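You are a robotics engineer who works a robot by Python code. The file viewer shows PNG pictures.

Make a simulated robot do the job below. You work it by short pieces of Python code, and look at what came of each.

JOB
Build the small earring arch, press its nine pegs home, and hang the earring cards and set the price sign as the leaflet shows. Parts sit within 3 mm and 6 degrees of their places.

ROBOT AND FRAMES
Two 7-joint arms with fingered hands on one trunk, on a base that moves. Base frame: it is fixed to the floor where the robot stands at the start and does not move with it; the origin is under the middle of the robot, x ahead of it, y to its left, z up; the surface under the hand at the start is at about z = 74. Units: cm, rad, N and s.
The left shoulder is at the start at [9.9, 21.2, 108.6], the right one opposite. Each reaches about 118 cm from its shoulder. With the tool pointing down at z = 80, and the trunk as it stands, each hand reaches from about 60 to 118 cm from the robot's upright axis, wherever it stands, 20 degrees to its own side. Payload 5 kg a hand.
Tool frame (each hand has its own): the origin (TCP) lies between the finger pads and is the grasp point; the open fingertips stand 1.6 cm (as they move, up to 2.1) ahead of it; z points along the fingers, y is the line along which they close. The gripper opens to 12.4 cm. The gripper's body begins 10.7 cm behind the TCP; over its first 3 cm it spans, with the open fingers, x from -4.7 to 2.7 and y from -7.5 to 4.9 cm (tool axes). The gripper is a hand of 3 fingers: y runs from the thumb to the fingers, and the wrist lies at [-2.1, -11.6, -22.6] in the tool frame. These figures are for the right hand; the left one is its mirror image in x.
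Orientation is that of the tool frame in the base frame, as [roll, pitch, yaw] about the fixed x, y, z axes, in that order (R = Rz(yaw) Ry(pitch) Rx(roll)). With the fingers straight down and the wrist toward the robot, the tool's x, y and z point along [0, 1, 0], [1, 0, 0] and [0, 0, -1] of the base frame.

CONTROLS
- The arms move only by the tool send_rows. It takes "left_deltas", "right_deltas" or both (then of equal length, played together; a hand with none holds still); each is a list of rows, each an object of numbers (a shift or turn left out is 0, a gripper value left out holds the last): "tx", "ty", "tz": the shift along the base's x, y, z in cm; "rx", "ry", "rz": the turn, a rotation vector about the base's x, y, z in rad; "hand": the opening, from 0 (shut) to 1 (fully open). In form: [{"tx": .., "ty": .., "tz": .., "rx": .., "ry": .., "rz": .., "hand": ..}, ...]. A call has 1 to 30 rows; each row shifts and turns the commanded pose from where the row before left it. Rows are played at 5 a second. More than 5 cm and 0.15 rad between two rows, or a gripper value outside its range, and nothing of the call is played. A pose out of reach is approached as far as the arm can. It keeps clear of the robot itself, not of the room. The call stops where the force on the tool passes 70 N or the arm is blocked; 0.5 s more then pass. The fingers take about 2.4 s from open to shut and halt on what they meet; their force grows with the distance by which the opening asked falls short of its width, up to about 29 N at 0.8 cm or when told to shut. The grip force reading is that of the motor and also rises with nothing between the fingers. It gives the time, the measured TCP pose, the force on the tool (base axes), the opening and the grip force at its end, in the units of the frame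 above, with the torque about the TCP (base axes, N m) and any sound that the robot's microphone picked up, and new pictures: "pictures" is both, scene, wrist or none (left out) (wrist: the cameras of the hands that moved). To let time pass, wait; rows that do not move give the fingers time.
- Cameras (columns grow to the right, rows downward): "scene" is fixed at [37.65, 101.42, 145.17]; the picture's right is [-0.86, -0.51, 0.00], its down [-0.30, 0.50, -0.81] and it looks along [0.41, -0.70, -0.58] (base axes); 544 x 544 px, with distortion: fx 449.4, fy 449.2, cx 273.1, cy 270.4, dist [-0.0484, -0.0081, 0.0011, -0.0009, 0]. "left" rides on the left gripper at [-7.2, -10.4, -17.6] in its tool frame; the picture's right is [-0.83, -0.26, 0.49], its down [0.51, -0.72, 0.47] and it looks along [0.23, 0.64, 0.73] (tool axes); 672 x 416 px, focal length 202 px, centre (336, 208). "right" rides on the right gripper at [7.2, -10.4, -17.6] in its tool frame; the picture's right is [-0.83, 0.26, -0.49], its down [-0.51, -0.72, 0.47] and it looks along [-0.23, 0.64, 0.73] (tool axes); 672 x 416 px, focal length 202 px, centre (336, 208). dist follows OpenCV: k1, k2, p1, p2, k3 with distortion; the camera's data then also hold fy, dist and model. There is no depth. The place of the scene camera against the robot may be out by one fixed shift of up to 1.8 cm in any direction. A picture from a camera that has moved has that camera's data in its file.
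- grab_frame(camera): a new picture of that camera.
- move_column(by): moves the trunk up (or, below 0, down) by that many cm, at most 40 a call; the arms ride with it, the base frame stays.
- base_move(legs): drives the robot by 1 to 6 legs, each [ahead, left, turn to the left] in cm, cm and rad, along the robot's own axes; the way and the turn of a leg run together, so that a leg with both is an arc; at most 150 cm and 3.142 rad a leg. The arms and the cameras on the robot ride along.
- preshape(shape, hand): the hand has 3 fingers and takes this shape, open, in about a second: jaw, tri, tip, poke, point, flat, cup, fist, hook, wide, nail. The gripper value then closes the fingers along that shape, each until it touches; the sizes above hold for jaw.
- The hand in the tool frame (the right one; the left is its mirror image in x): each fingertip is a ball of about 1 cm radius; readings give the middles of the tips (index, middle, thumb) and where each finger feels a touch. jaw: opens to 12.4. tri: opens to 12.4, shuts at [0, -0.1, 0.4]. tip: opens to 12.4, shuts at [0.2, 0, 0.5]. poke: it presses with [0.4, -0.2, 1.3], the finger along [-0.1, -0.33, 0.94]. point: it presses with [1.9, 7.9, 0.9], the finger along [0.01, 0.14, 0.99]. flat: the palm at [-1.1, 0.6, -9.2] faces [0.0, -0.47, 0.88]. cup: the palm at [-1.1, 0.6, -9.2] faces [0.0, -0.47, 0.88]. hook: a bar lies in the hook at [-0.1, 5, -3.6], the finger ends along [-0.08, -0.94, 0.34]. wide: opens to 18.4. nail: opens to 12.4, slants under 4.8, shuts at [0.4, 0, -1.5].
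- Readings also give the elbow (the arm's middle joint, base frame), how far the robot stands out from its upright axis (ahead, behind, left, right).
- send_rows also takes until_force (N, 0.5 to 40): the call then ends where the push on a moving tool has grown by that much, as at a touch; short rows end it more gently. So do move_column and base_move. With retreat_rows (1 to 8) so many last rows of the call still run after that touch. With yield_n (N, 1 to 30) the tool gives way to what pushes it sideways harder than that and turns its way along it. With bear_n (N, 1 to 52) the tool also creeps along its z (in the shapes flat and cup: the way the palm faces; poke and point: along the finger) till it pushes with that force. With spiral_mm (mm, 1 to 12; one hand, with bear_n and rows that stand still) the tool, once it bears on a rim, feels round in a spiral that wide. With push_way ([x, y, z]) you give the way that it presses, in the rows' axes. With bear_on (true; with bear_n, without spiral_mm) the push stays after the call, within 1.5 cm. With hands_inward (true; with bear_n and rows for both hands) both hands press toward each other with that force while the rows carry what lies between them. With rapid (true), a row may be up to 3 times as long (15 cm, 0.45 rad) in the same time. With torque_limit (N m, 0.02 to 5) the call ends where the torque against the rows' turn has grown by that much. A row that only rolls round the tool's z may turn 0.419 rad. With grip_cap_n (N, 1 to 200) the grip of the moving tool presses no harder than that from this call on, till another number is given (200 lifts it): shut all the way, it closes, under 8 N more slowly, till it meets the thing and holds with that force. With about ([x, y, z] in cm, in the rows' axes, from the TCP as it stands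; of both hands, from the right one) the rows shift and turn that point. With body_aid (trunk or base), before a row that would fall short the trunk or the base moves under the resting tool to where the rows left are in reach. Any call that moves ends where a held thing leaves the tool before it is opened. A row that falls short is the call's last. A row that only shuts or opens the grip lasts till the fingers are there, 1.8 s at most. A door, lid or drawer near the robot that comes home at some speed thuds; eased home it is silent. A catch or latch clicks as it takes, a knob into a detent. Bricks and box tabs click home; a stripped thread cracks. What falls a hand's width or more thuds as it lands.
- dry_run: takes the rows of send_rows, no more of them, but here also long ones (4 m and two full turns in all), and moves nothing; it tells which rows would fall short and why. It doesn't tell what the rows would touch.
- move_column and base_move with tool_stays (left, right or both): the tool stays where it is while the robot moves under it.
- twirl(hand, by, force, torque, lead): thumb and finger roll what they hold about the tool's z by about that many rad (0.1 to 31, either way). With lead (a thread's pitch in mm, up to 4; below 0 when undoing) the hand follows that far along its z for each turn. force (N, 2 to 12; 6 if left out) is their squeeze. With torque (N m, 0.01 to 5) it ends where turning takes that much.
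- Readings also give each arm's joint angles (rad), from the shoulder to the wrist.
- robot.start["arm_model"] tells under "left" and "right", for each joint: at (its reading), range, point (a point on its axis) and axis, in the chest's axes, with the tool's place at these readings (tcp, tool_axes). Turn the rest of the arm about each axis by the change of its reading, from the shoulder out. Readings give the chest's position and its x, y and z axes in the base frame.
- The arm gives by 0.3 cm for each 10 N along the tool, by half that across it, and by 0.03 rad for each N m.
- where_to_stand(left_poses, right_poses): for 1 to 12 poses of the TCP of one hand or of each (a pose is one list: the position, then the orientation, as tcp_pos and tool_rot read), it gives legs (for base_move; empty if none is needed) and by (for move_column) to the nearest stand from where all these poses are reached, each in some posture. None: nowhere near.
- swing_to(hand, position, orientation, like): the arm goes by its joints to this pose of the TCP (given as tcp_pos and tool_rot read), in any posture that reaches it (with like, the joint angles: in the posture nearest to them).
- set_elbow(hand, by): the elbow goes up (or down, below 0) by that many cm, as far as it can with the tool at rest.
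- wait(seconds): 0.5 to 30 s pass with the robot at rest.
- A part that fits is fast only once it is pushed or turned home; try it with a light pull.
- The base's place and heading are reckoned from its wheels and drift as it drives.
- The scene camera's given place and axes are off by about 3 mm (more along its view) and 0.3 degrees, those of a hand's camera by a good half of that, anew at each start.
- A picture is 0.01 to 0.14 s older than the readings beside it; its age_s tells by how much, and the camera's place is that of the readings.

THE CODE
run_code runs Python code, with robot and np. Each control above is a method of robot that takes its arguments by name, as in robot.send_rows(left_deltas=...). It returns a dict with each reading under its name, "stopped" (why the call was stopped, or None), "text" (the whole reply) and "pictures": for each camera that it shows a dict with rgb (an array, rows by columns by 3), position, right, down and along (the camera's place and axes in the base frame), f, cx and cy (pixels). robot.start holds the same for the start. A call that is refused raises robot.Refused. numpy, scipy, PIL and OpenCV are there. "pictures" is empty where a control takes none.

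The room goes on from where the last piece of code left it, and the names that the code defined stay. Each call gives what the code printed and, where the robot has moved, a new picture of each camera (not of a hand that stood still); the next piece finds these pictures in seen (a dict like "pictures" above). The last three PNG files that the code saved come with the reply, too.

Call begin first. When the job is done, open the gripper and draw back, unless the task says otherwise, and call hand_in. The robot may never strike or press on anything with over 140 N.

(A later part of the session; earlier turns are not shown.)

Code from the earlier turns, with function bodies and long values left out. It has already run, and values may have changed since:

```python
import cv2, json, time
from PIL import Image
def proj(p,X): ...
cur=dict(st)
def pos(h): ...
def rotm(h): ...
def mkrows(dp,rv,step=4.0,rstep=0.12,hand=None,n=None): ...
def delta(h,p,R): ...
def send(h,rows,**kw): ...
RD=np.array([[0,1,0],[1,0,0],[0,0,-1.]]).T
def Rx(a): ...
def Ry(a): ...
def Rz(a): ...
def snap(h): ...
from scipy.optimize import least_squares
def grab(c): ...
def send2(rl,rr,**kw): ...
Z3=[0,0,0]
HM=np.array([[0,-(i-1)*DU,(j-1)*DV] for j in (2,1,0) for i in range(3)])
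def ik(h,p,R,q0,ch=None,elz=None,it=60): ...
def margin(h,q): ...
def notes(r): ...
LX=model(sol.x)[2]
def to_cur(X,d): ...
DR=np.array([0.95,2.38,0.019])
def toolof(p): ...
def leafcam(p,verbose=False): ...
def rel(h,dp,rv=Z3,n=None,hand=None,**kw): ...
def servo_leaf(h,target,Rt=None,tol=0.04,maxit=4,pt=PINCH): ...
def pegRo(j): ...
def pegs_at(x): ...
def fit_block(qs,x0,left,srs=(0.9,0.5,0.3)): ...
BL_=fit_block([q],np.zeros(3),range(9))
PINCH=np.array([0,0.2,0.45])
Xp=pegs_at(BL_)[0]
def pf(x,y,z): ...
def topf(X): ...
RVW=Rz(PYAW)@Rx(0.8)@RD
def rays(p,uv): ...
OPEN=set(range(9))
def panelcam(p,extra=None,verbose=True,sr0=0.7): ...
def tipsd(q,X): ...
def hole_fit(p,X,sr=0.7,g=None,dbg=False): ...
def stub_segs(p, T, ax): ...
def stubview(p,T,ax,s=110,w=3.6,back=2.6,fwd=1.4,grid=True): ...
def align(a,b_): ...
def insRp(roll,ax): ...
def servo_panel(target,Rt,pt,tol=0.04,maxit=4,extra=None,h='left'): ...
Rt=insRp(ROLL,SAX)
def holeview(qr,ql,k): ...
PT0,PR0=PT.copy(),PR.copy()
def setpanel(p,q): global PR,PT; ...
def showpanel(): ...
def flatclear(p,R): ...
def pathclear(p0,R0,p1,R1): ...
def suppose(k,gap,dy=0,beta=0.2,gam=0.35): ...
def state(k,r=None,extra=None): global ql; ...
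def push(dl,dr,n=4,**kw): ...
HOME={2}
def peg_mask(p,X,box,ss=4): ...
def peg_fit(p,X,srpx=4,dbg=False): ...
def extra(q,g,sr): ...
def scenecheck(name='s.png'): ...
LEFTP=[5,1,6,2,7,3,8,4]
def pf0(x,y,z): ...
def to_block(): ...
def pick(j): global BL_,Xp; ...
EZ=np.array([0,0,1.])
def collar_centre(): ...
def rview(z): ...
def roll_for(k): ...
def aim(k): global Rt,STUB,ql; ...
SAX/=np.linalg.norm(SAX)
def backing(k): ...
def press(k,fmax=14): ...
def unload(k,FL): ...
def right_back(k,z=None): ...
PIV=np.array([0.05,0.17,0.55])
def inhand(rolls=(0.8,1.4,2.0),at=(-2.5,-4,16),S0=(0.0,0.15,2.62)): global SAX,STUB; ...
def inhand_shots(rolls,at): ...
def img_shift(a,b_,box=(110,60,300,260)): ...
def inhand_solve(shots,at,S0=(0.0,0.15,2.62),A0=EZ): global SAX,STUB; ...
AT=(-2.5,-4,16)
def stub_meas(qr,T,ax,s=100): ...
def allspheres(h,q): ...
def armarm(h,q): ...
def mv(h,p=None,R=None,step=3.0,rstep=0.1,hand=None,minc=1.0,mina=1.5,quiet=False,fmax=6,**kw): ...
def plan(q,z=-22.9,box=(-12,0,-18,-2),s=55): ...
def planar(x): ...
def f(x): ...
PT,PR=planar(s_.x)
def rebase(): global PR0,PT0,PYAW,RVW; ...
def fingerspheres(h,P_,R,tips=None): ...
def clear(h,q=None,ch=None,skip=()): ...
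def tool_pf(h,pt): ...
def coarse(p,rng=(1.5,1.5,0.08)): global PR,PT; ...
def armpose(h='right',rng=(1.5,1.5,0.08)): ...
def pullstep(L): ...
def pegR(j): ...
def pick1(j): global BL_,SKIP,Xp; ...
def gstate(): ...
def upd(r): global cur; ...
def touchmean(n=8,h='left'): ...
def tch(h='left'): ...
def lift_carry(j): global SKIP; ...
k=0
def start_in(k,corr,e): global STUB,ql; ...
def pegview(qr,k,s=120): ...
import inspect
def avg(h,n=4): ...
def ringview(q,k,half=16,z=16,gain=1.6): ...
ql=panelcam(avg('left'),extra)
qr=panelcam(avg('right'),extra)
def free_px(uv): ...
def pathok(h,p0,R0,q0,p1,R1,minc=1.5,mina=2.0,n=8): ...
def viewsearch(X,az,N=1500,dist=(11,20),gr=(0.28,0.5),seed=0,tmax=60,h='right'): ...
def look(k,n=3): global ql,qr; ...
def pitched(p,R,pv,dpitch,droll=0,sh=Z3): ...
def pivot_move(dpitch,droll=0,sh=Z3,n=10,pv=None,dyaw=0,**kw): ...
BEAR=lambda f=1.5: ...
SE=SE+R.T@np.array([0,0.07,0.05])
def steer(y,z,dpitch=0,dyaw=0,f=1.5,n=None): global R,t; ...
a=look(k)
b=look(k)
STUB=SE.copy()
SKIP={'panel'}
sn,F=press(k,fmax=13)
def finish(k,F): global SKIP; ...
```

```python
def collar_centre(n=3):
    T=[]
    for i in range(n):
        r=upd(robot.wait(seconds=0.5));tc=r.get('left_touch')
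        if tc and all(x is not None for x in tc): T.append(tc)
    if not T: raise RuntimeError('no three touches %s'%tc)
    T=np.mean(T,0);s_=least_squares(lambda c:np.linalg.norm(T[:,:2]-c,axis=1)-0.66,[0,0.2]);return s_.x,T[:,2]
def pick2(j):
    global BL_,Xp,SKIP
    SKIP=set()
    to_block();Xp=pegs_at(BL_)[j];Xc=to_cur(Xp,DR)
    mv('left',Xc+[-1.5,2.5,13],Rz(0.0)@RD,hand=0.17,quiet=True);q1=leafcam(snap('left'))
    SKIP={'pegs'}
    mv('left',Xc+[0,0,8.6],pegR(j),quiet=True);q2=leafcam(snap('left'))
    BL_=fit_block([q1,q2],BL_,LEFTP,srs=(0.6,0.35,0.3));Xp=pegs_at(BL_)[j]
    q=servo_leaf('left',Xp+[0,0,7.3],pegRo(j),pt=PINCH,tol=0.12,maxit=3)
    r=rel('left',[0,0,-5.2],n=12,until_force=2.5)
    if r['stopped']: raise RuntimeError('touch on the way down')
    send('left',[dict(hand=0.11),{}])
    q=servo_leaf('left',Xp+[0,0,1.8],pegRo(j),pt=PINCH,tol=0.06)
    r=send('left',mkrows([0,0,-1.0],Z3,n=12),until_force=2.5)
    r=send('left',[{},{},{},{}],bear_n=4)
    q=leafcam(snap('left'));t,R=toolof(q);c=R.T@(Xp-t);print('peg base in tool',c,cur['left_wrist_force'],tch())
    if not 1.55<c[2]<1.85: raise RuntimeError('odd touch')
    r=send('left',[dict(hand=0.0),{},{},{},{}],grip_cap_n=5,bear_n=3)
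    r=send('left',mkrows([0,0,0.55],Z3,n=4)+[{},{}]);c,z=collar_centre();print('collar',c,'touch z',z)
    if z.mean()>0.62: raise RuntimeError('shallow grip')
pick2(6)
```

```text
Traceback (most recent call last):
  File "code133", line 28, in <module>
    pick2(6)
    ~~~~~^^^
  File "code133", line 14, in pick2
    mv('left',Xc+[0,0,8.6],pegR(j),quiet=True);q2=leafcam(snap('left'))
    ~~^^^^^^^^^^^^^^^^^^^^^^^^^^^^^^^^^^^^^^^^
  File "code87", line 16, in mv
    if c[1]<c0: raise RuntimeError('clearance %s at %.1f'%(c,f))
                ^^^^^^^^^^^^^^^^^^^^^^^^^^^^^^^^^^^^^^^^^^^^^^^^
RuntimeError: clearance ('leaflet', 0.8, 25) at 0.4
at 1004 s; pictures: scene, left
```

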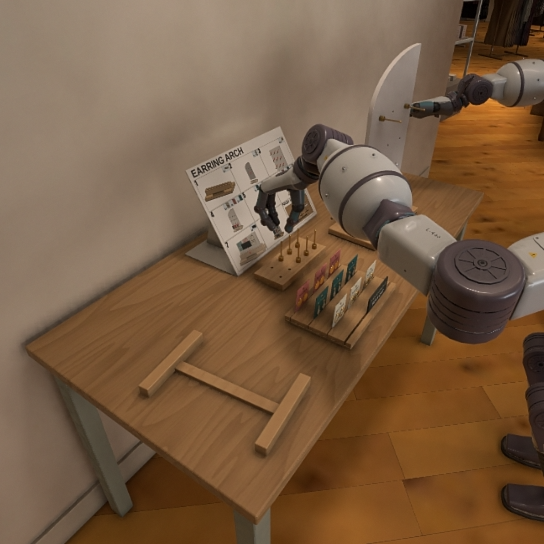

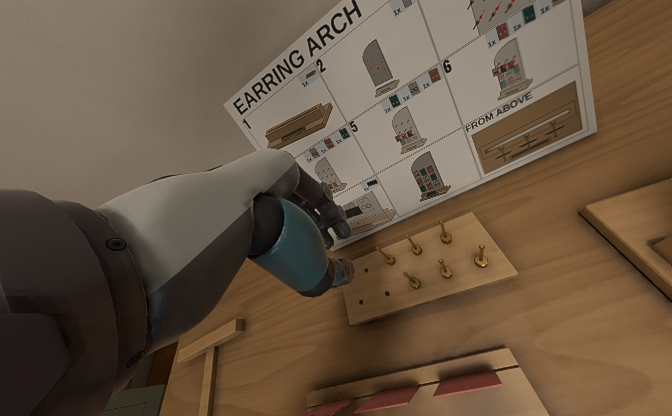

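```python
c=LX.mean(0);u,s,vt=np.linalg.svd(LX-c);nL=vt[2]*np.sign(-vt[2][0]);print(c,nL,s)
for j in (6,7,8,4):
    for hz in (8.6,1.7):
        F,rf=fingerspheres('left',pegs_at(BL_)[j]+[0,0,hz],pegRo(j));print(j,hz,(((F-c)@nL)-rf).min().round(1),end='; ')
```

```text
[101.391   1.836  88.914] [-0.864  0.06   0.5  ] [111.763  74.286   0.   ]
6 8.6 7.0; 6 1.7 3.5; 7 8.6 7.0; 7 1.7 3.6; 8 8.6 7.0; 8 1.7 3.6; 4 8.6 10.7; 4 1.7 7.3;
at 1004 s; pictures: none, as the robot has not moved
```

```python
src=inspect.getsource(pick2).replace("SKIP={'pegs'}","SKIP={'pegs','leaflet'}").replace("SKIP=set()","SKIP={'leaflet'}")
exec(src)
pick2(6)
def measure():
    global PIV,SKIP
    SKIP={'panel'}
    shots=inhand_shots((0.8,1.4,2.0),AT);c,z=collar_centre(2);PIV=np.array([c[0]-0.12,c[1]+0.03,0.5])
    ims=inhand_solve(shots,AT,(PIV[0],PIV[1],2.62));print('PIV',PIV,'touch z',z,cur['t']);return np.hstack(ims)
lift_carry(6)
Image.fromarray(measure()).save('a.png')
```

```text
block [-0.081  0.726 -0.015] n 22 med 0.09
servo err [ 0.004 -0.026 -0.021] [1.889 0.264 3.467] 1
servo err [ 0.01   0.014 -0.036] [ 0.741 -3.369  2.841] 1
STOP stopped in row 10 (left hand): the force on the tool changed by as much as was asked; the commanded pose now lies on the row's line, as far along as the tool got
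peg base in tool [0.046 0.227 1.828] [-0.5, 0.9, 3.5] [None, None, [-0.51, -2.16, 1.7]]
collar [0.011 0.189] touch z [0.623 0.597 0.617]
left [86.53 10.59 86.03] F [-0.2, 0.1, 0.4] M [0.01, -0.01, -0.04] op 0.11 g 5.2 touch [[-0.62, 0.45, 0.61], [0.57, 0.6, 0.64], [-0.04, -0.54, 0.56]] tips [[-1.11, 0.87, 0.44], [1.27, 0.98, 0.49], [0.08, -1.28, 0.39]]
left at [ 65.29  -1.9  109.73] clr ('panel', 11.3, 22) aa 39.3 el [23.38, 50.43, 98.43] mj 0.11
[[-0.55, 0.52, 0.63], [0.59, 0.66, 0.6], [0.02, -0.43, 0.57]]
shifts [[0.0, 0.0], [0.09, 0.05], [-0.03, 0.05]] STUB [-0.132  0.145  2.648] res [-0.005  0.019  0.011 -0.004 -0.005 -0.015] ax [ 0.002 -0.054  0.999] slopes [ 0.005 -0.002  0.001] w [0.56 0.57 0.54]
PIV [-0.086  0.295  0.5  ] touch z [0.64 0.67 0.61] 1046.3
at 1046 s; pictures: scene, right, left, a.png
```

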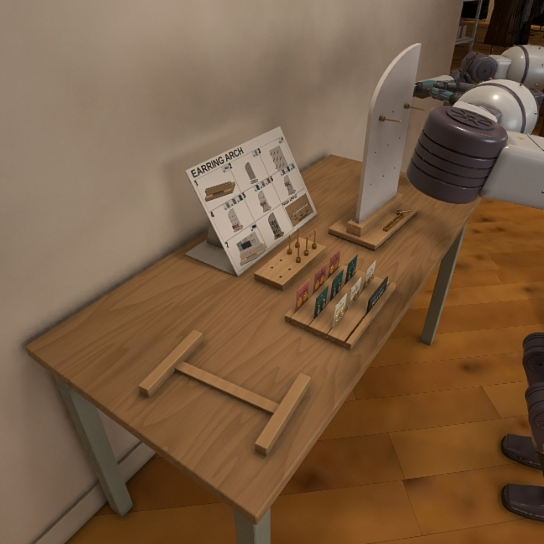

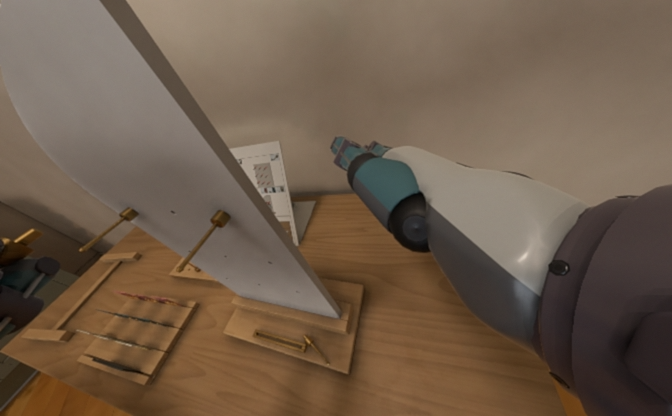

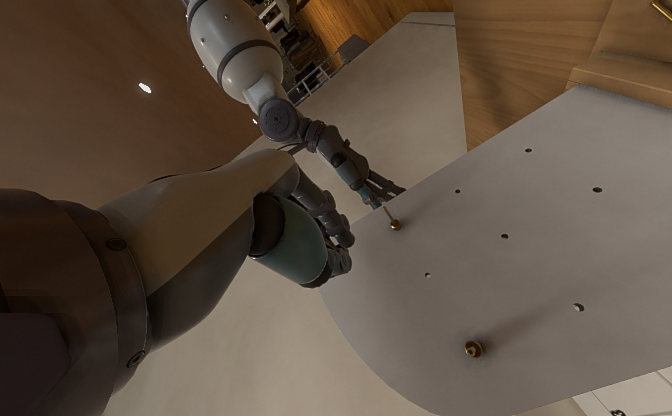

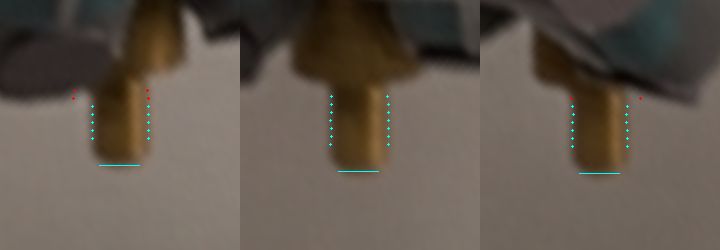

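```python
def hook(k,s=1,tilt=0.2):
    global STUB,SE,ql,qr,Rt,SKIP
    SKIP={'panel'};Rt=Ry(-s*tilt)@insRp(roll_for(k),SAX);X=HM[k]+[0,0,0.25*s]
    mv('left',pf0(*(X+[-8,0,0]-Rt@STUB)),PR0@Rt,quiet=True)
    mv('right',pf0(0,-18,max(HM[k][2]-12.5,-17.5)),RVW,quiet=True)
    p=snap('left');setpanel(p,panelcam(p,extra,verbose=False))
    mv('left',pf(*(X+[-1.0,0,0]-Rt@STUB)),PR@Rt,step=1.5)
    ql=servo_panel(X+[-0.5,0,0],Rt,STUB,extra=extra,tol=0.07,maxit=3)
    qr=panelcam(grab('right'),extra,verbose=False);t,R=toolof(ql);T=t+R@STUB
    m,e,im=stub_meas(qr,T,R@SAX);print('stub meas',np.round(m,3),'e',e)
    ims=[look(k,1)]
    if abs(m[0])<0.2 and 0.45<m[2]<0.68: STUB=STUB+R.T@(e*m[0])+SAX*np.clip(m[1],-0.1,0.2)
    SE=STUB.copy();t,R=toolof(ql);c=t+R@SE-X
    r=send('left',mkrows(PR@np.array([0.25,-c[1],-c[2]]),Z3,n=3)+[{}]*6,**BEAR(1.5));state(k,r,extra)
    steer(0,0.25*s,n=3);ims.append(look(k,1))
    steer(0,0.03*s,n=5);d,FL,FR,sh=steer(0,-0.12*s,n=4);ims.append(look(k,1));print(cur['t'])
    return np.vstack(ims)
k=1
Image.fromarray(hook(k,1)).save('a.png')
```

```text
left at [ 68.12 -24.74 109.25] clr ('peg0', 1.9, 33) aa 16.1 el [45.49, 35.02, 111.72] mj 0.25
servo err [-0.009 -0.059  0.049] [ 1.6 -0.9  2.8] 2 sd [0.02  0.008 0.005]
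stub meas [ 0.061 -0.052  0.562  0.34   0.012] e [-0.191  0.24   0.952]
depth [-0.07 -0.05  0.22] FL [-0.2  1.1 -1. ] FR [-0.  -0.6  0.6] lean [ 6. -1.] sh [ 0.02 -0.41] op 0.09 touch [[-0.62, 0.52, 0.63], [0.57, 0.58, 0.58], [0.09, -0.37, 0.56]]
depth [-0.09  0.06  0.3 ] FL [-0.1  0.8  0.1] FR [-0.1 -0.  -0.4] lean [16. -0.] sh [ 0.25 -0.41] op 0.09 touch [[-0.55, 0.5, 0.63], [0.62, 0.63, 0.59], [0.12, -0.42, 0.58]]
SE [-0.088  0.061  0.302] [ 0.977 -0.056  0.207]
depth [-0.03 -0.04  0.06] FL [0.1 0.2 0. ] FR [0.1 0.4 0.5] lean [25.  0.] sh [ 0.37 -0.32] op 0.1 touch [[-0.55, 0.56, 0.52], [0.66, 0.6, 0.55], [0.06, -0.38, 0.61]]
SE [-0.033 -0.043  0.056] [ 0.975 -0.056  0.217]
depth [ 0.07  0.   -0.12] FL [-2.1 -0.1  0. ] FR [-0.6 -0.7  0.3] lean [25.  0.] sh [ 0.43 -0.34] op 0.1 touch [[-0.55, 0.56, 0.57], [0.64, 0.6, 0.65], [0.12, -0.36, 0.63]]
SE [ 0.073  0.    -0.124] [ 0.974 -0.056  0.218]
1061.8
at 1062 s; pictures: scene, right, left, a.png
```

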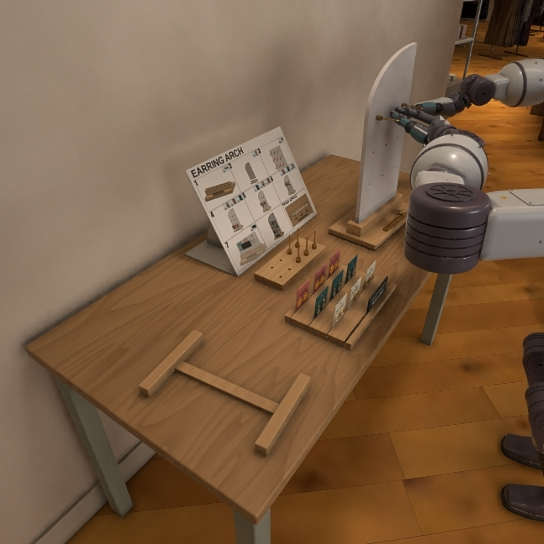

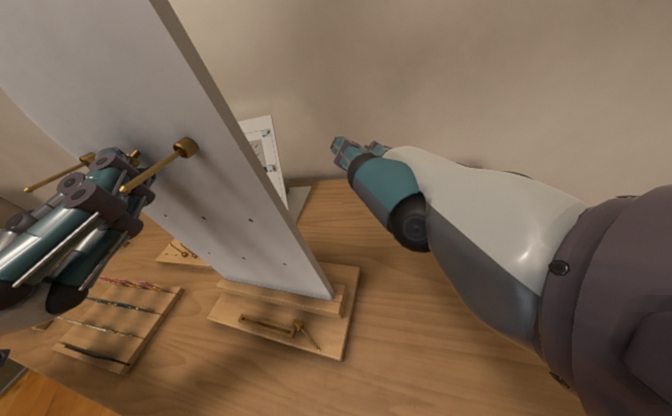

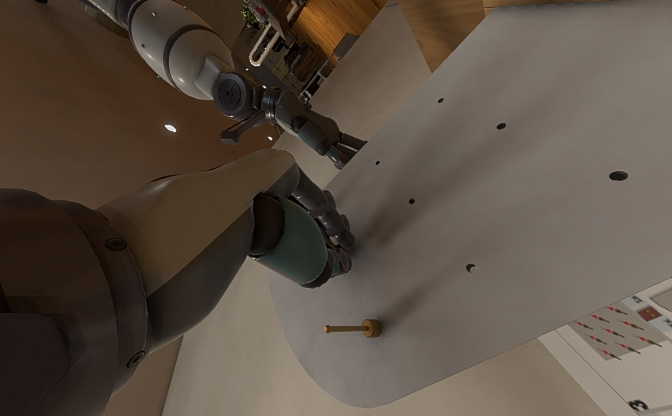

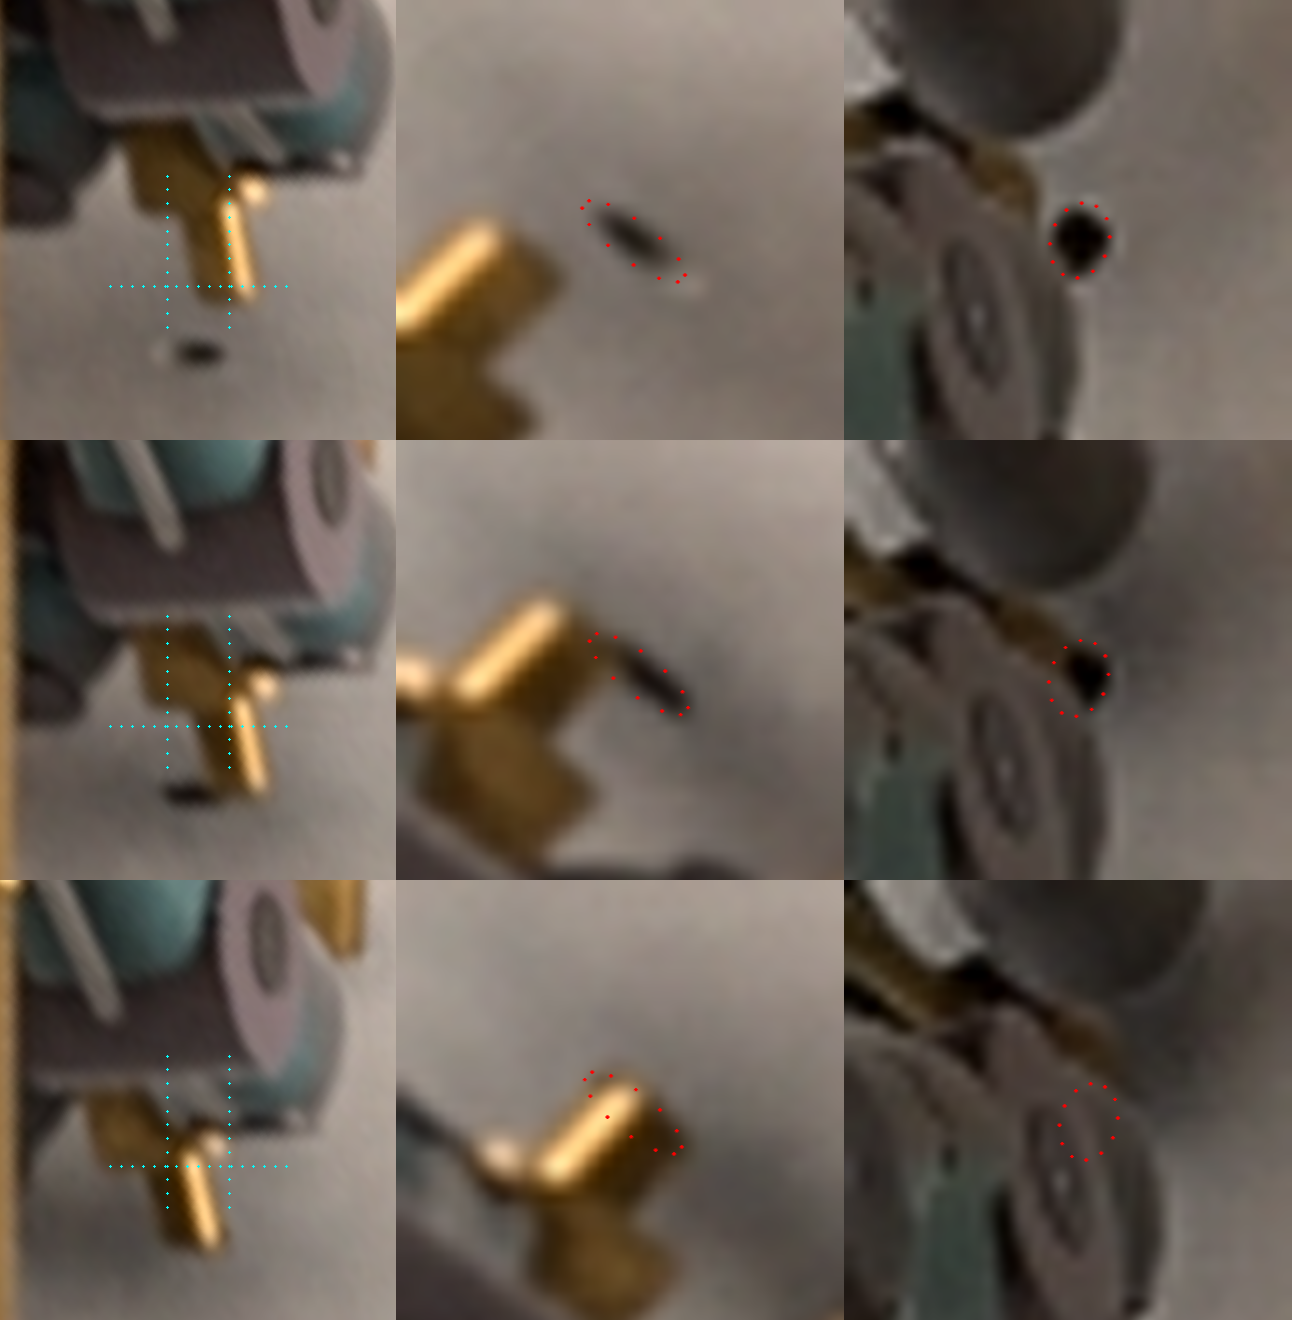

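```python
def straighten(k,s=1,tilt=0.22):
    steer(0,-0.1*s,dpitch=-s*tilt*0.55,n=7,f=2.2);a=look(k,1)
    steer(0,-0.03*s,dpitch=-s*tilt*0.45,n=6,f=2.8);b=look(k,1);print(cur['t'])
    return np.vstack([a,b])
Image.fromarray(straighten(k,1)).save('a.png')
```

```text
depth [ 0.16  0.   -0.11] FL [-2.7 -0.1  0.5] FR [ 0.8 -0.8 -0.4] lean [26.  1.] sh [ 0.59 -0.25] op 0.1 touch [[-0.66, 0.55, 0.6], [0.6, 0.66, 0.67], [0.07, -0.44, 0.61]]
SE [ 0.159  0.003 -0.112] [ 0.994 -0.054  0.099]
depth [ 0.26  0.   -0.03] FL [-2.9 -0.3 -1. ] FR [ 0.7 -0.3 -0.4] lean [25.  0.] sh [ 0.51 -0.48] op 0.07 touch [[-0.67, 0.56, 0.49], [0.59, 0.57, 0.56], [0.05, -0.41, 0.5]]
SE [ 0.257  0.001 -0.027] [ 0.998 -0.056 -0.002]
1066.5
at 1067 s; pictures: scene, left, a.png
```

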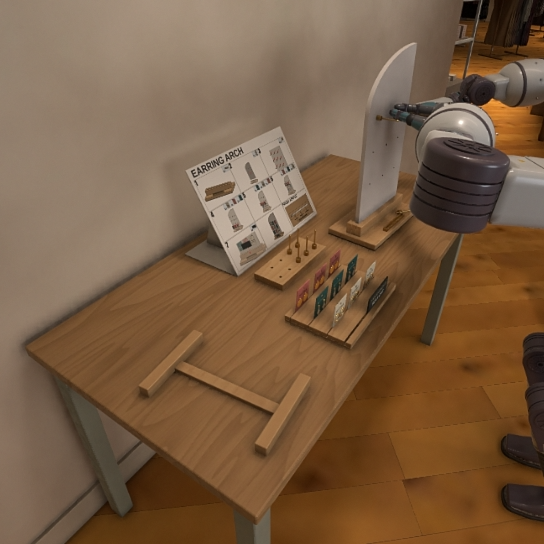

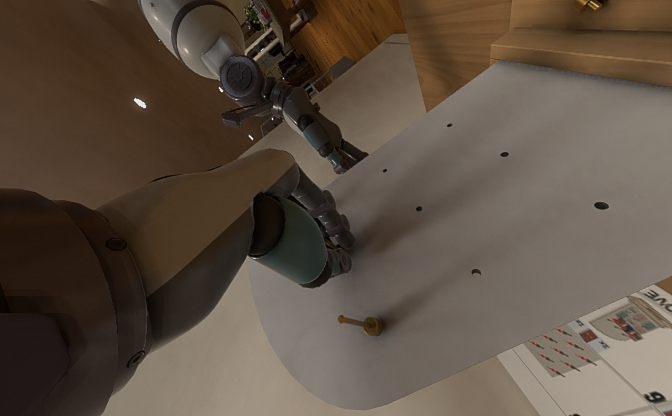

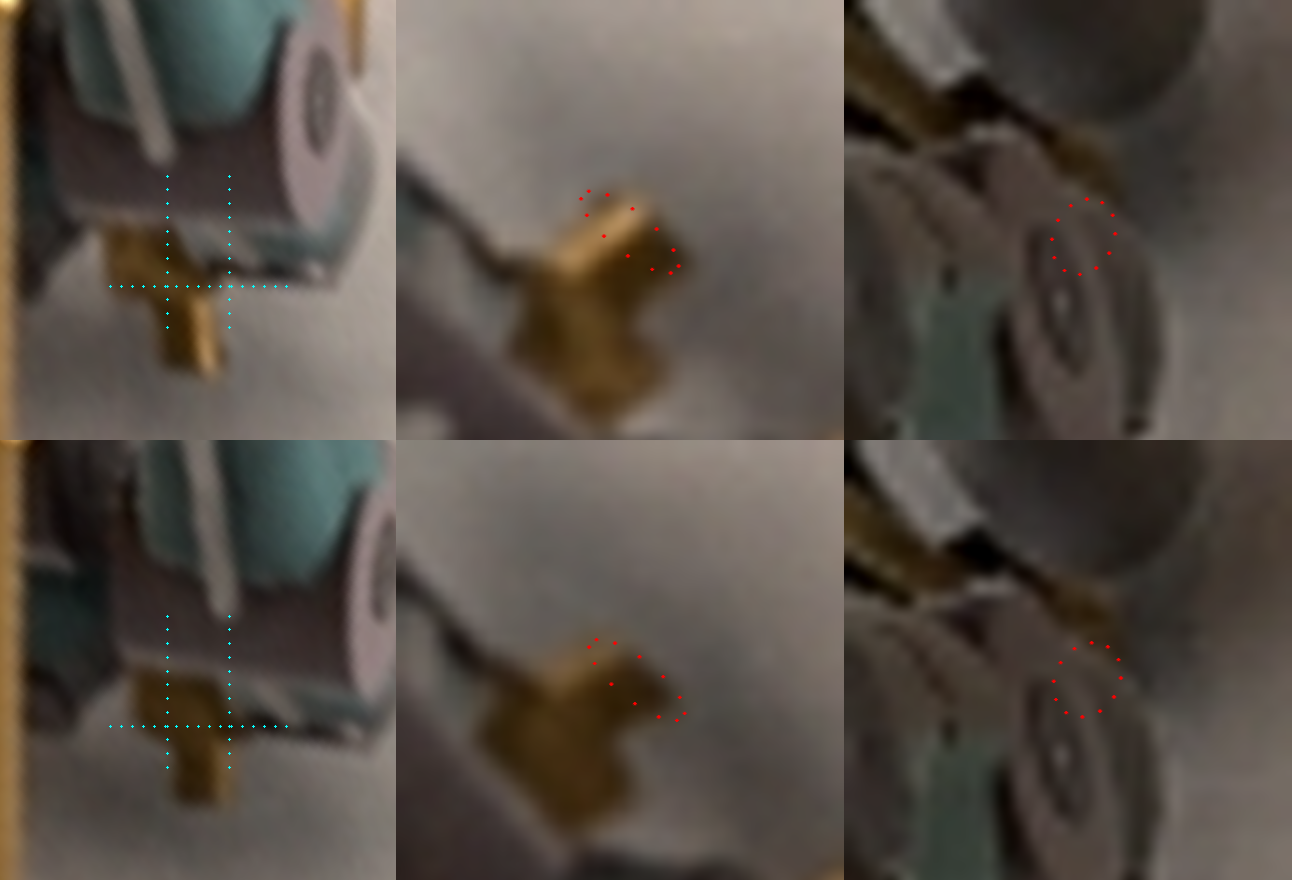

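```python
def push(dl,dr,n=4,lat=Z3,**kw):
    ax=PR0[:,0]
    return send2(mkrows(ax*dl+PR0@np.array(lat,float),Z3,n=n),mkrows(-ax*dr,Z3,n=n),**kw)
def press(k,fmax=14):
    snapped=False;d,FL,FR,sh=state(k,None,extra)
    for i in range(14):
        bal=np.clip((FL[0]+FR[0])*0.03,-0.08,0.08)+np.clip((0.1-sh[0])*0.25,-0.08,0.08)
        lat=np.array([0,*np.clip(-d[1:]*0.6,-0.06,0.06)])
        r=push(0.15+bal,0.2-bal,lat=lat);d,FL,FR,sh=state(k,r,extra)
        if 'snap' in r['text']: snapped=True
        if snapped or FL[0]<-fmax or abs(FL[0]+FR[0])>4.5: break
    if snapped:
        r=push(0.1,0.13);d,FL,FR,sh=state(k,r,extra)
    return snapped,FL[0]
def drive(k):
    global SKIP
    SKIP=set();mv('right',pf0(3,-22,max(HM[k][2]-10,-15)),RVW,quiet=True)
    SKIP={'panel'}
    backing(k);send('left',[{}],grip_cap_n=8)
    sn,F=press(k,fmax=13);print(sn,F,cur['t']);return sn,F
sn,F=drive(k)
if sn: Image.fromarray(finish(k,F)).save('a.png')
```

```text
right at [ 67.86 -35.63 113.01] clr ('panel', 4.6, 15) aa 2.8 el [42.67, -69.85, 105.9] mj 0.17
STOP stopped in row 22 (right hand): the force on the tool changed by as much as was asked; the commanded pose now lies on the row's line, as far along as the tool got
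touch R [[1.64, 11.61, -2.07], [-1.46, 12.99, -1.66], None]
depth [ 0.2   0.02 -0.04] FL [-1.5  0.8 -0.2] FR [1.2 1.8 1.1] lean [26.  0.] sh [ 0.43 -0.49] op 0.01 touch [[-0.6, 0.47, 0.72], [0.55, 0.58, 0.64], [-0.01, -0.34, 0.68]]
depth [ 0.23  0.01 -0.03] FL [-2.8  0.3  0.4] FR [2.  0.4 0.7] lean [24.  0.] sh [ 0.38 -0.49] op 0.02 touch [[-0.59, 0.5, 0.57], [0.57, 0.61, 0.71], [0.04, -0.45, 0.56]]
depth [ 0.24 -0.01 -0.03] FL [-3.3  0.9  1.8] FR [ 3.  -0.8 -0.4] lean [25.  0.] sh [ 0.39 -0.49] op 0.02 touch [[-0.63, 0.51, 0.58], [0.58, 0.51, 0.8], [-0.01, -0.32, 0.64]]
depth [ 0.38 -0.02 -0.03] FL [-4.1  2.4  1.1] FR [ 4.5 -1.6  0.4] lean [21. -1.] sh [ 0.27 -0.44] op 0.0 touch [[-0.62, 0.52, 0.67], [0.6, 0.61, 0.54], [-0.03, -0.47, 0.64]]
depth [ 0.43  0.03 -0.03] FL [-5.1 -0.2 -0.4] FR [5.5 0.2 0.3] lean [21.  1.] sh [ 0.37 -0.39] op 0.0 touch [[-0.6, 0.53, 0.54], [0.62, 0.65, 0.74], [-0.02, -0.43, 0.65]]
depth [ 0.51 -0.01 -0.03] FL [-8.   0.3  0.2] FR [ 8.1 -1.3 -1.2] lean [18.  1.] sh [ 0.31 -0.38] op 0.01 touch [[-0.6, 0.62, 0.62], [0.61, 0.69, 0.58], [-0.04, -0.35, 0.52]]
depth [ 0.81  0.03 -0.03] FL [-11.2   0.8  -0.1] FR [10.5  0.5 -0. ] lean [9. 0.] sh [ 0.1  -0.38] op 0.07 touch [[-0.57, 0.53, 0.5], [0.59, 0.6, 0.71], [-0.07, -0.73, 0.82]]
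  ! heard: snap
depth [ 0.87  0.01 -0.02] FL [-9.9  1.6  0.3] FR [10.1 -1.1  0.5] lean [10. -2.] sh [ 0.17 -0.33] op 0.07 touch [[-0.59, 0.54, 0.66], [0.6, 0.62, 0.56], [-0.16, -0.61, 0.79]]
depth [ 0.87  0.02 -0.04] FL [-14.4   2.2   1. ] FR [15.   1.4 -1.1] lean [ 8. -2.] sh [-0.02 -0.37] op 0.07 touch [[-0.55, 0.6, 0.58], [0.59, 0.64, 0.63], [-0.18, -0.87, 0.98]]
False -14.425393991602398 1094.8
at 1095 s; pictures: scene, right
```

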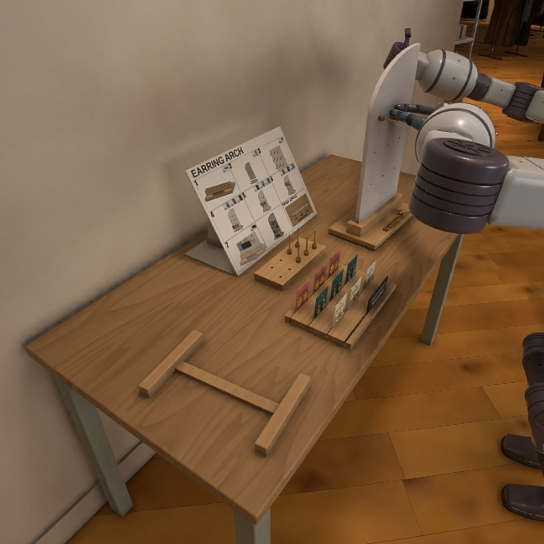

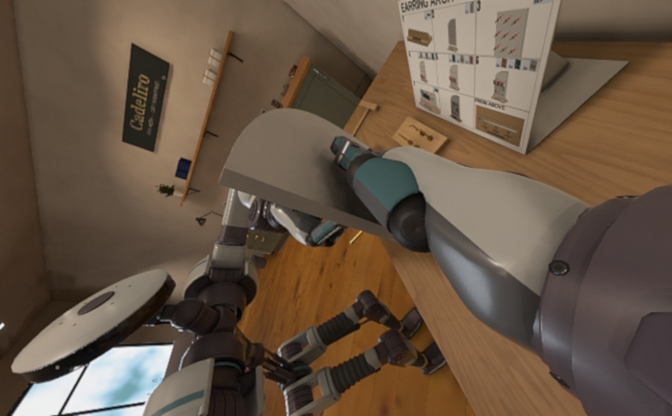

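```python
_notes=notes;HEARD=[]
def notes(r):
    if r and 'heard' in r['text']: HEARD.append([l for l in r['text'].split('\n') if 'heard' in l][0])
    return _notes(r)
exec(inspect.getsource(press).replace("snapped=False;","snapped=False;HEARD.clear();").replace("if 'snap' in r['text']","if any('snap' in x for x in HEARD)"))
Image.fromarray(finish(k,F)).save('a.png');print(cur['t'])
```

```text
depth [ 0.82  0.01 -0.  ] FL [-1.3  0.4 -1.5] FR [ 2.4  0.5 -0.4] lean [0. 0.] sh [-0.15 -0.43] op 0.06 touch [[-0.59, 0.51, 0.6], [0.65, 0.58, 0.62], [0.01, -0.37, 0.56]]
depth [ 0.8  -0.01 -0.  ] FL [-0.7  1.2 -0.2] FR [-0.5  0.5  0.6] lean [-0.  0.] sh [-0.17 -0.43] op 0.06 touch [[-0.57, 0.4, 0.64], [0.63, 0.58, 0.63], [-0.01, -0.4, 0.58]]
right holes [5, 7] res 0.43 [0.002 0.004 0.007] [-0.2  0.2 -0.1]
arch off home [-0.243 -0.547] yaw 0.013 [0, 1, 2, 'L19', 'R15']
1112.8
at 1113 s; pictures: scene, right, left, a.png
```

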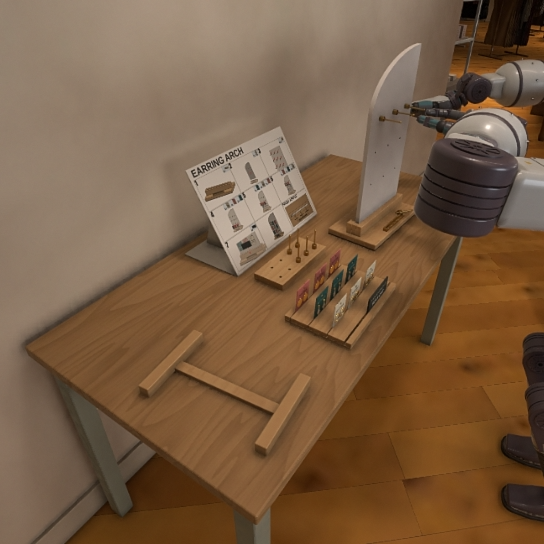

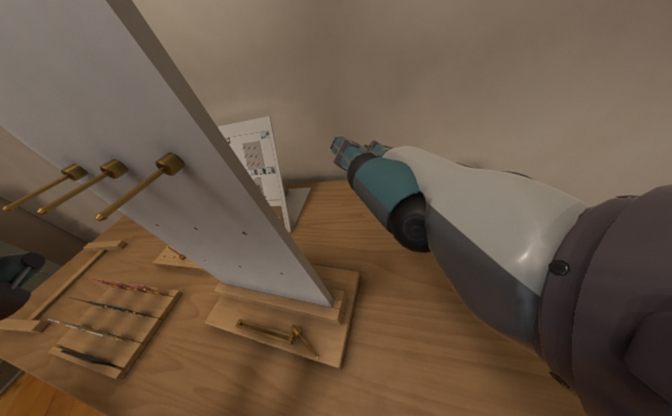

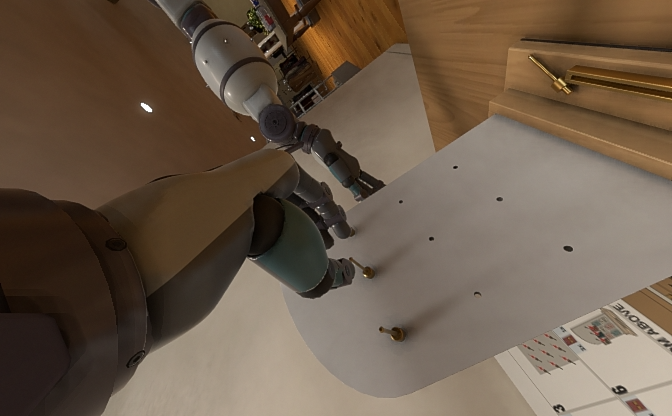

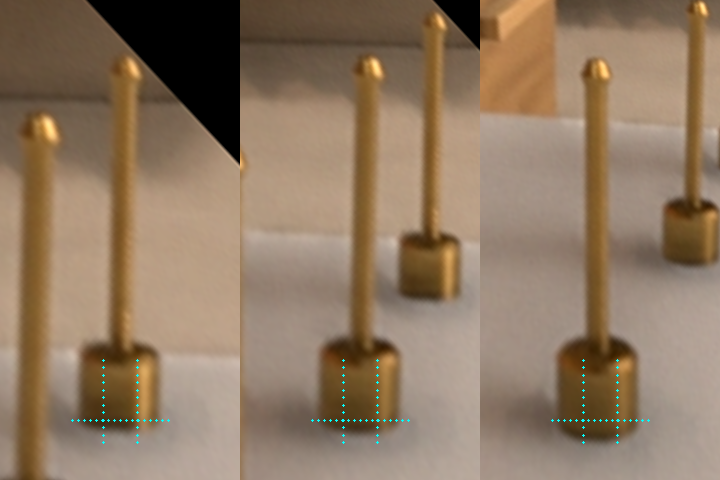

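```python
SKIP=set()
c=(pos('left')-PT0)@PR0
mv('left',pf0(-11,c[1],c[2]),quiet=True)
mv('left',pf0(-12,22,6),PR0@insRp(1.0,EZ))
r=upd(robot.preshape(shape='nail',hand='left'));print(cur['left_fingertips'],cur['left_opening'])
ims=[]
for v in (0.3,0.16,0.11,0.05,0.0):
    r=send('left',[dict(hand=v),{},{}],grip_cap_n=5);print(v,cur['left_fingertips'],cur['left_opening'],cur['left_grip_force'])
    if v in (0.16,0.0): p=grab('left');ims.append(cv2.resize(p['rgb'][170:310,260:400],None,fx=5,fy=5,interpolation=cv2.INTER_CUBIC))
Image.fromarray(np.clip(np.hstack(ims)*1.5,0,255).astype(np.uint8)).save('a.png')
```

```text
left at [ 63.33  -1.97 105.61] clr ('cards', 11.3, 13) aa 38.8 el [21.32, 51.12, 97.3] mj 0.08
[[-0.07, 7.09, 0.27], [1.25, -0.45, -5.2], [-0.04, -7.13, 0.37]] 11.29
0.3 [[-0.41, 2.75, -1.48], [1.29, -0.38, -5.74], [-0.23, -2.88, -1.6]] 3.69 0.0
0.16 [[-0.41, 1.94, -1.45], [1.29, -0.38, -5.74], [-0.33, -2.12, -1.6]] 2.11 0.1
0.11 [[-0.49, 1.73, -1.48], [1.29, -0.38, -5.74], [-0.3, -1.81, -1.59]] 1.38 0.0
0.05 [[-0.64, 1.3, -1.47], [1.29, -0.38, -5.74], [-0.33, -1.41, -1.52]] 0.64 0.1
0.0 [[-0.76, 0.72, -1.39], [1.32, -0.47, -6.42], [-0.3, -0.87, -1.63]] 0.0 4.7
at 1125 s; pictures: scene, left, a.png
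```

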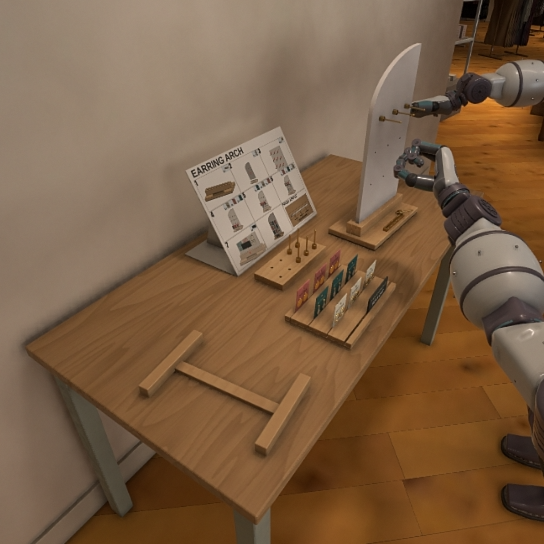

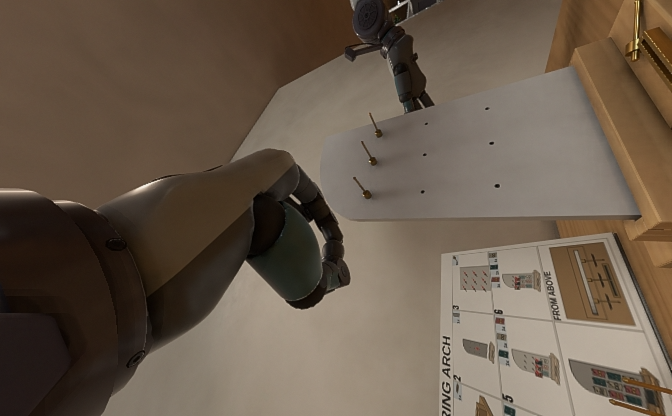

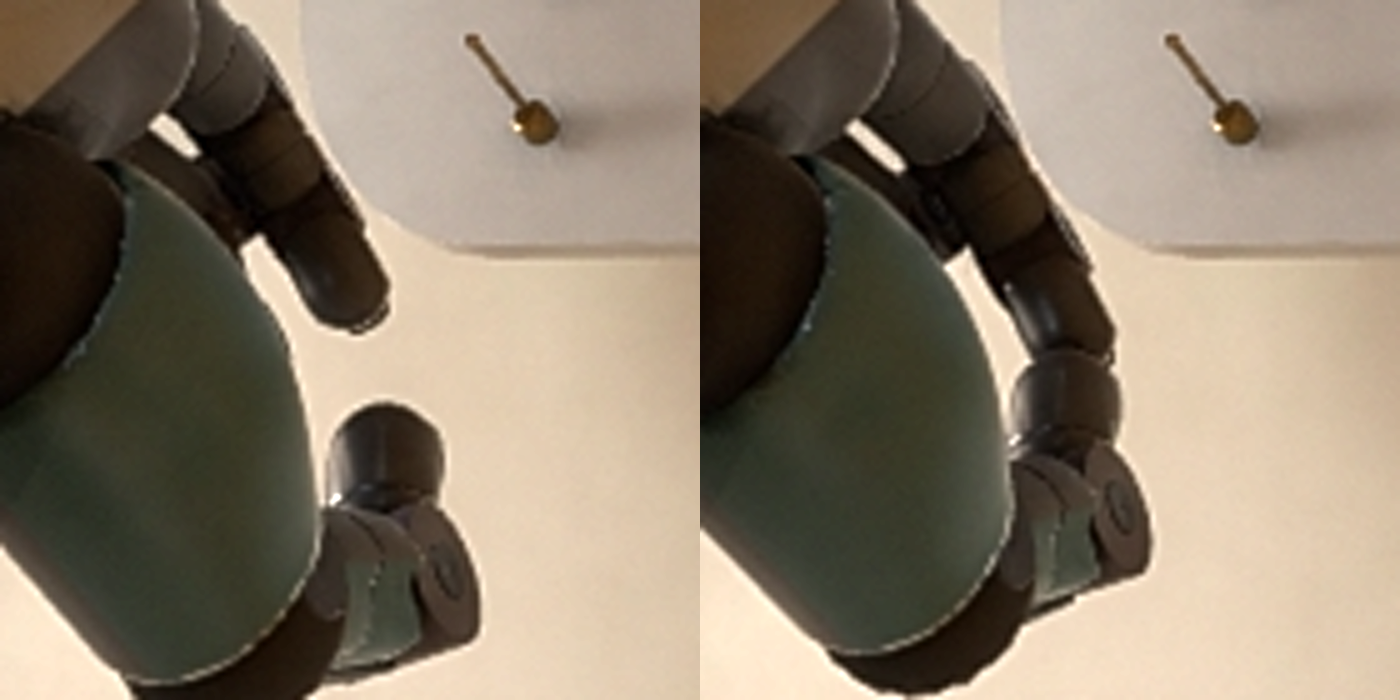

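```python
SKIP=set()
mv('right',pf0(-6,-24,-10),PR0@Rx(0.7)@RD,quiet=True)
r=upd(robot.preshape(shape='point',hand='right'));print(cur['right_fingertips'])
FT=np.array(cur['right_fingertips'][0]);RP=Rx(0.6)@RD
mv('right',pf0(*(np.array([-4.5,-13.5,-18])-RP@FT)),PR0@RP)
q=panelcam(snap('right'),extra);t,R=toolof(q);print('tip',t+R@FT)
Image.fromarray(plan(q,-22.87,(-12,0,-17,-2))).save('a.png')
```

```text
[[1.92, 8.05, -0.06], [-1.39, -1.05, -6.28], [2.41, 3.85, -3.18]]
right at [ 56.92 -38.26  80.59] clr ('block', 2.5, 22) aa 33.5 el [15.78, -81.63, 114.07] mj 0.08
right holes [6, 7, 8] res 0.58 [-0.783 -0.039  0.366] [ -6.6  -2.3 -16.7]
tip [ -5.146 -13.828 -17.827]
at 1129 s; pictures: scene, right, a.png
```

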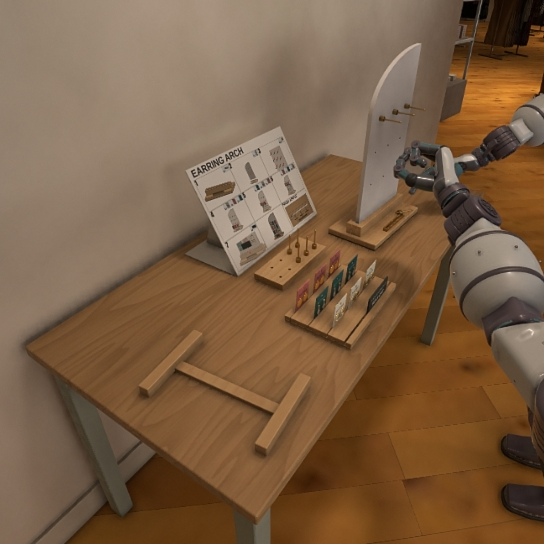

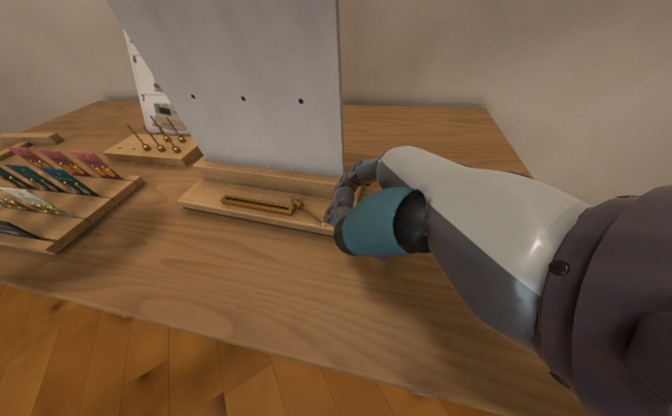

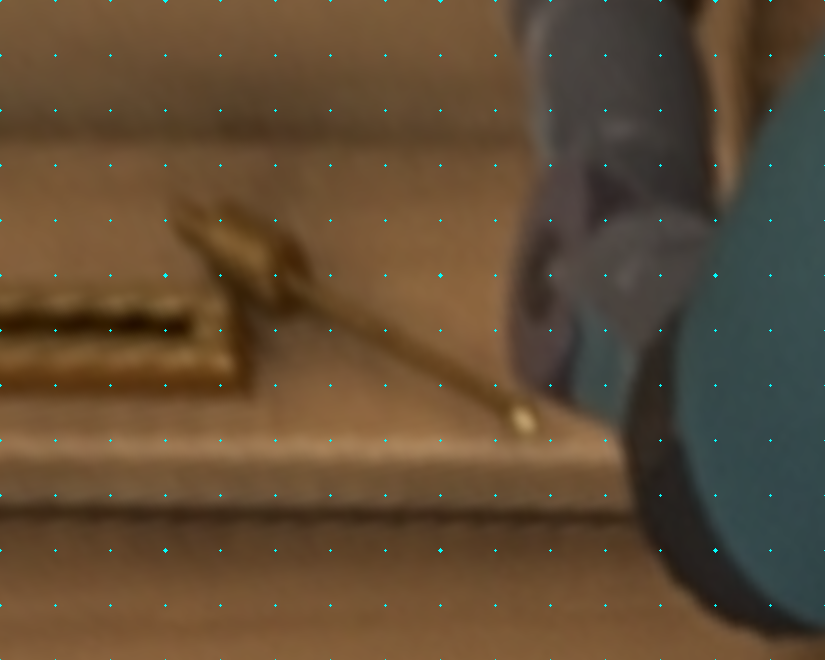

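```python
def reach(h,p,R):
    q,e,pts=ik(h,p,R,cur[h+'_joint angles']);a,b=delta(h,p,R)
    return 'e %.4f'%e,margin(h,q).round(2),clear(h,q),pts[3].round(0),'aa %.1f'%armarm(h,q),robot.dry_run(**{h+'_deltas':mkrows(a,b,n=20)})['text'].split('\n')[0][:160]
SKIP={'stand','block','brass'}
for yaw in (0,0.3):
  for X in ((-4.4,-11.3,-22.4),(-8,-9.6,-22.4)):
    Rr=Rz(yaw)@Rx(0.6)@RD;print(yaw,X,reach('right',pf0(*(np.array(X)-Rr@FT)),PR0@Rr))
def pinchR(yaw,lean): return Rz(yaw)@Rx(-lean)@RD
NP=np.array([-0.45,-0.07,-1.5])
for yaw,lean in ((-1.0,0.3),(-1.3,0.4),(-1.57,0.4)):
    Rl=pinchR(yaw,-lean);print(Rl[:,2],Rl[:,0])
    for X in ((-7,-8,-22.5),(-10,4,-12)):
        print(yaw,X,reach('left',pf0(*(np.array(X)-Rl@NP)),PR0@Rl))
```

```text
0 (-4.4, -11.3, -22.4) ('e 0.0001', array([1.39, 0.95, 1.03, 0.1 , 2.51, 1.45, 1.07]), ('table', 2.3, 22), array([ 19., -81., 111.]), 'aa 32.6', 'every row is in reach')
0 (-8, -9.6, -22.4) ('e 0.0000', array([1.39, 0.95, 0.98, 0.02, 2.62, 1.38, 0.98]), ('table', 2.3, 22), array([ 19., -81., 111.]), 'aa 31.2', 'every row is in reach')
0.3 (-4.4, -11.3, -22.4) ('e 0.0000', array([1.6 , 0.92, 1.28, 0.26, 1.68, 1.72, 2.05]), ('table', 2.3, 22), array([ 19., -81., 113.]), 'aa 37.6', 'every row is in reach')
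0.3 (-8, -9.6, -22.4) ('e 0.0001', array([1.55, 0.9 , 1.2 , 0.17, 1.95, 1.71, 1.79]), ('table', 2.3, 22), array([ 18., -81., 113.]), 'aa 36.0', 'every row is in reach')
[ 0.249  0.16  -0.955] [0.804 0.516 0.296]
-1.0 (-7, -8, -22.5) ('e 0.0001', array([1.04, 0.61, 0.94, 0.64, 2.09, 0.95, 2.57]), ('table', 2.0, 22), array([ 51.,  21., 100.]), 'aa -1.0', 'every row is in reach')
-1.0 (-10, 4, -12) ('e 0.0000', array([0.79, 0.88, 0.91, 0.42, 1.85, 1.02, 2.59]), ('panel', 5.5, 25), array([ 47.,  33., 112.]), 'aa 13.4', 'every row is in reach')
[ 0.375  0.104 -0.921] [0.887 0.246 0.389]
-1.3 (-7, -8, -22.5) ('e 0.0001', array([0.86, 0.61, 0.74, 0.64, 1.99, 1.25, 2.75]), ('table', 2.0, 22), array([ 52.,  21., 108.]), 'aa -0.7', 'every row is in reach')
-1.3 (-10, 4, -12) ('e 0.0000', array([0.57, 0.87, 0.67, 0.42, 1.75, 1.35, 2.84]), ('panel', 7.1, 26), array([ 46.,  32., 121.]), 'aa 13.3', 'every row is in reach')
[ 0.389  0.    -0.921] [0.921 0.001 0.389]
-1.57 (-7, -8, -22.5) ('e 0.0000', array([0.54, 0.49, 0.4 , 0.7 , 1.71, 1.74, 2.91]), ('table', 2.0, 22), array([ 52.,  16., 122.]), 'aa 0.3', 'every row is in reach')
-1.57 (-10, 4, -12) ('e 0.0000', array([ 0.  ,  0.42, -0.03,  0.49,  1.41,  1.76,  2.94]), ('peg0', 6.3, 12), array([ 42.,  12., 144.]), 'aa 13.8', 'every row is in reach')
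at 1129 s; pictures: scene
```

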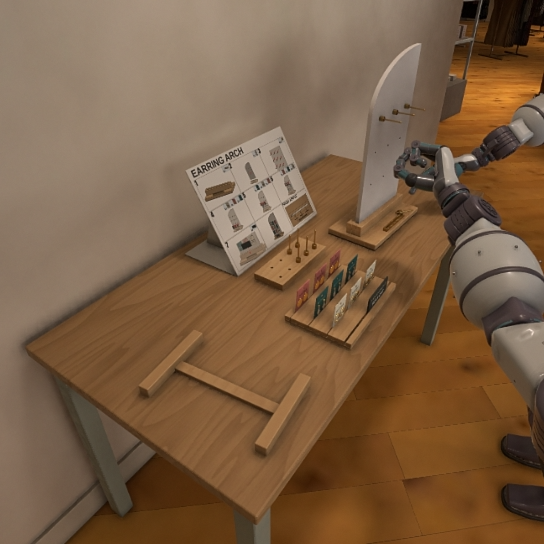

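```python
def pinchR(yaw,lean): return Rz(yaw)@Rx(lean)@RD
SKIP=set();Rl=pinchR(-1.0,0.3)
mv('left',pf0(*(np.array([-12,12,-8])-Rl@NP)),PR0@Rl,hand=0.12)
mv('left',pf0(*(np.array([-9,3,-15])-Rl@NP)),PR0@Rl)
RP=Rz(0.3)@Rx(0.6)@RD;SKIP={'stand','block','brass'}
mv('right',pf0(*(np.array([-4.2,-11.3,-20.8])-RP@FT)),PR0@RP,step=1.0)
p=snap('left');ql=panelcam(p,extra);setpanel(p,ql);showpanel();print(extra.used)
def tipview(q,z=-22.87,box=(-12,0,-16,-2)):
    im=plan(q,z,box);return np.clip(im*1.4,0,255).astype(np.uint8)
X=topf(pos('right')+rotm('right')@FT);print(X)
uv=proj(ql,X)[0];im=cv2.resize(ql['rgb'],None,fx=2,fy=2,interpolation=cv2.INTER_CUBIC).copy();cv2.circle(im,(int(uv[0]*2+.5),int(uv[1]*2+.5)),int(2*202*0.85/((X-ql['position'])@ql['along'])),(255,0,0),1)
Image.fromarray(im).save('l.png');Image.fromarray(tipview(ql)).save('a.png')
```

```text
left at [ 62.42 -11.65  90.49] clr ('peg0', 6.7, 15) aa 21.8 el [41.72, 39.46, 116.92] mj 0.34
left at [ 64.26 -20.71  83.35] clr ('panel', 4.3, 25) aa 11.0 el [47.98, 31.38, 111.88] mj 0.46
right at [ 57.97 -38.76  77.66] clr ('panel', 2.6, 21) aa 11.3 el [18.16, -81.47, 113.69] mj 0.25
left holes [4, 5] res 0.16 [0.026 0.076 0.091] [ 1.2 -3.7  0.2]
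panel lean/yaw [-1.1 -0.  -0.2] shift [-0.101 -0.081  0.043]
['L8', 'R12']
[ -4.081 -11.35  -20.971]
at 1136 s; pictures: scene, right, left, l.png, a.png
```

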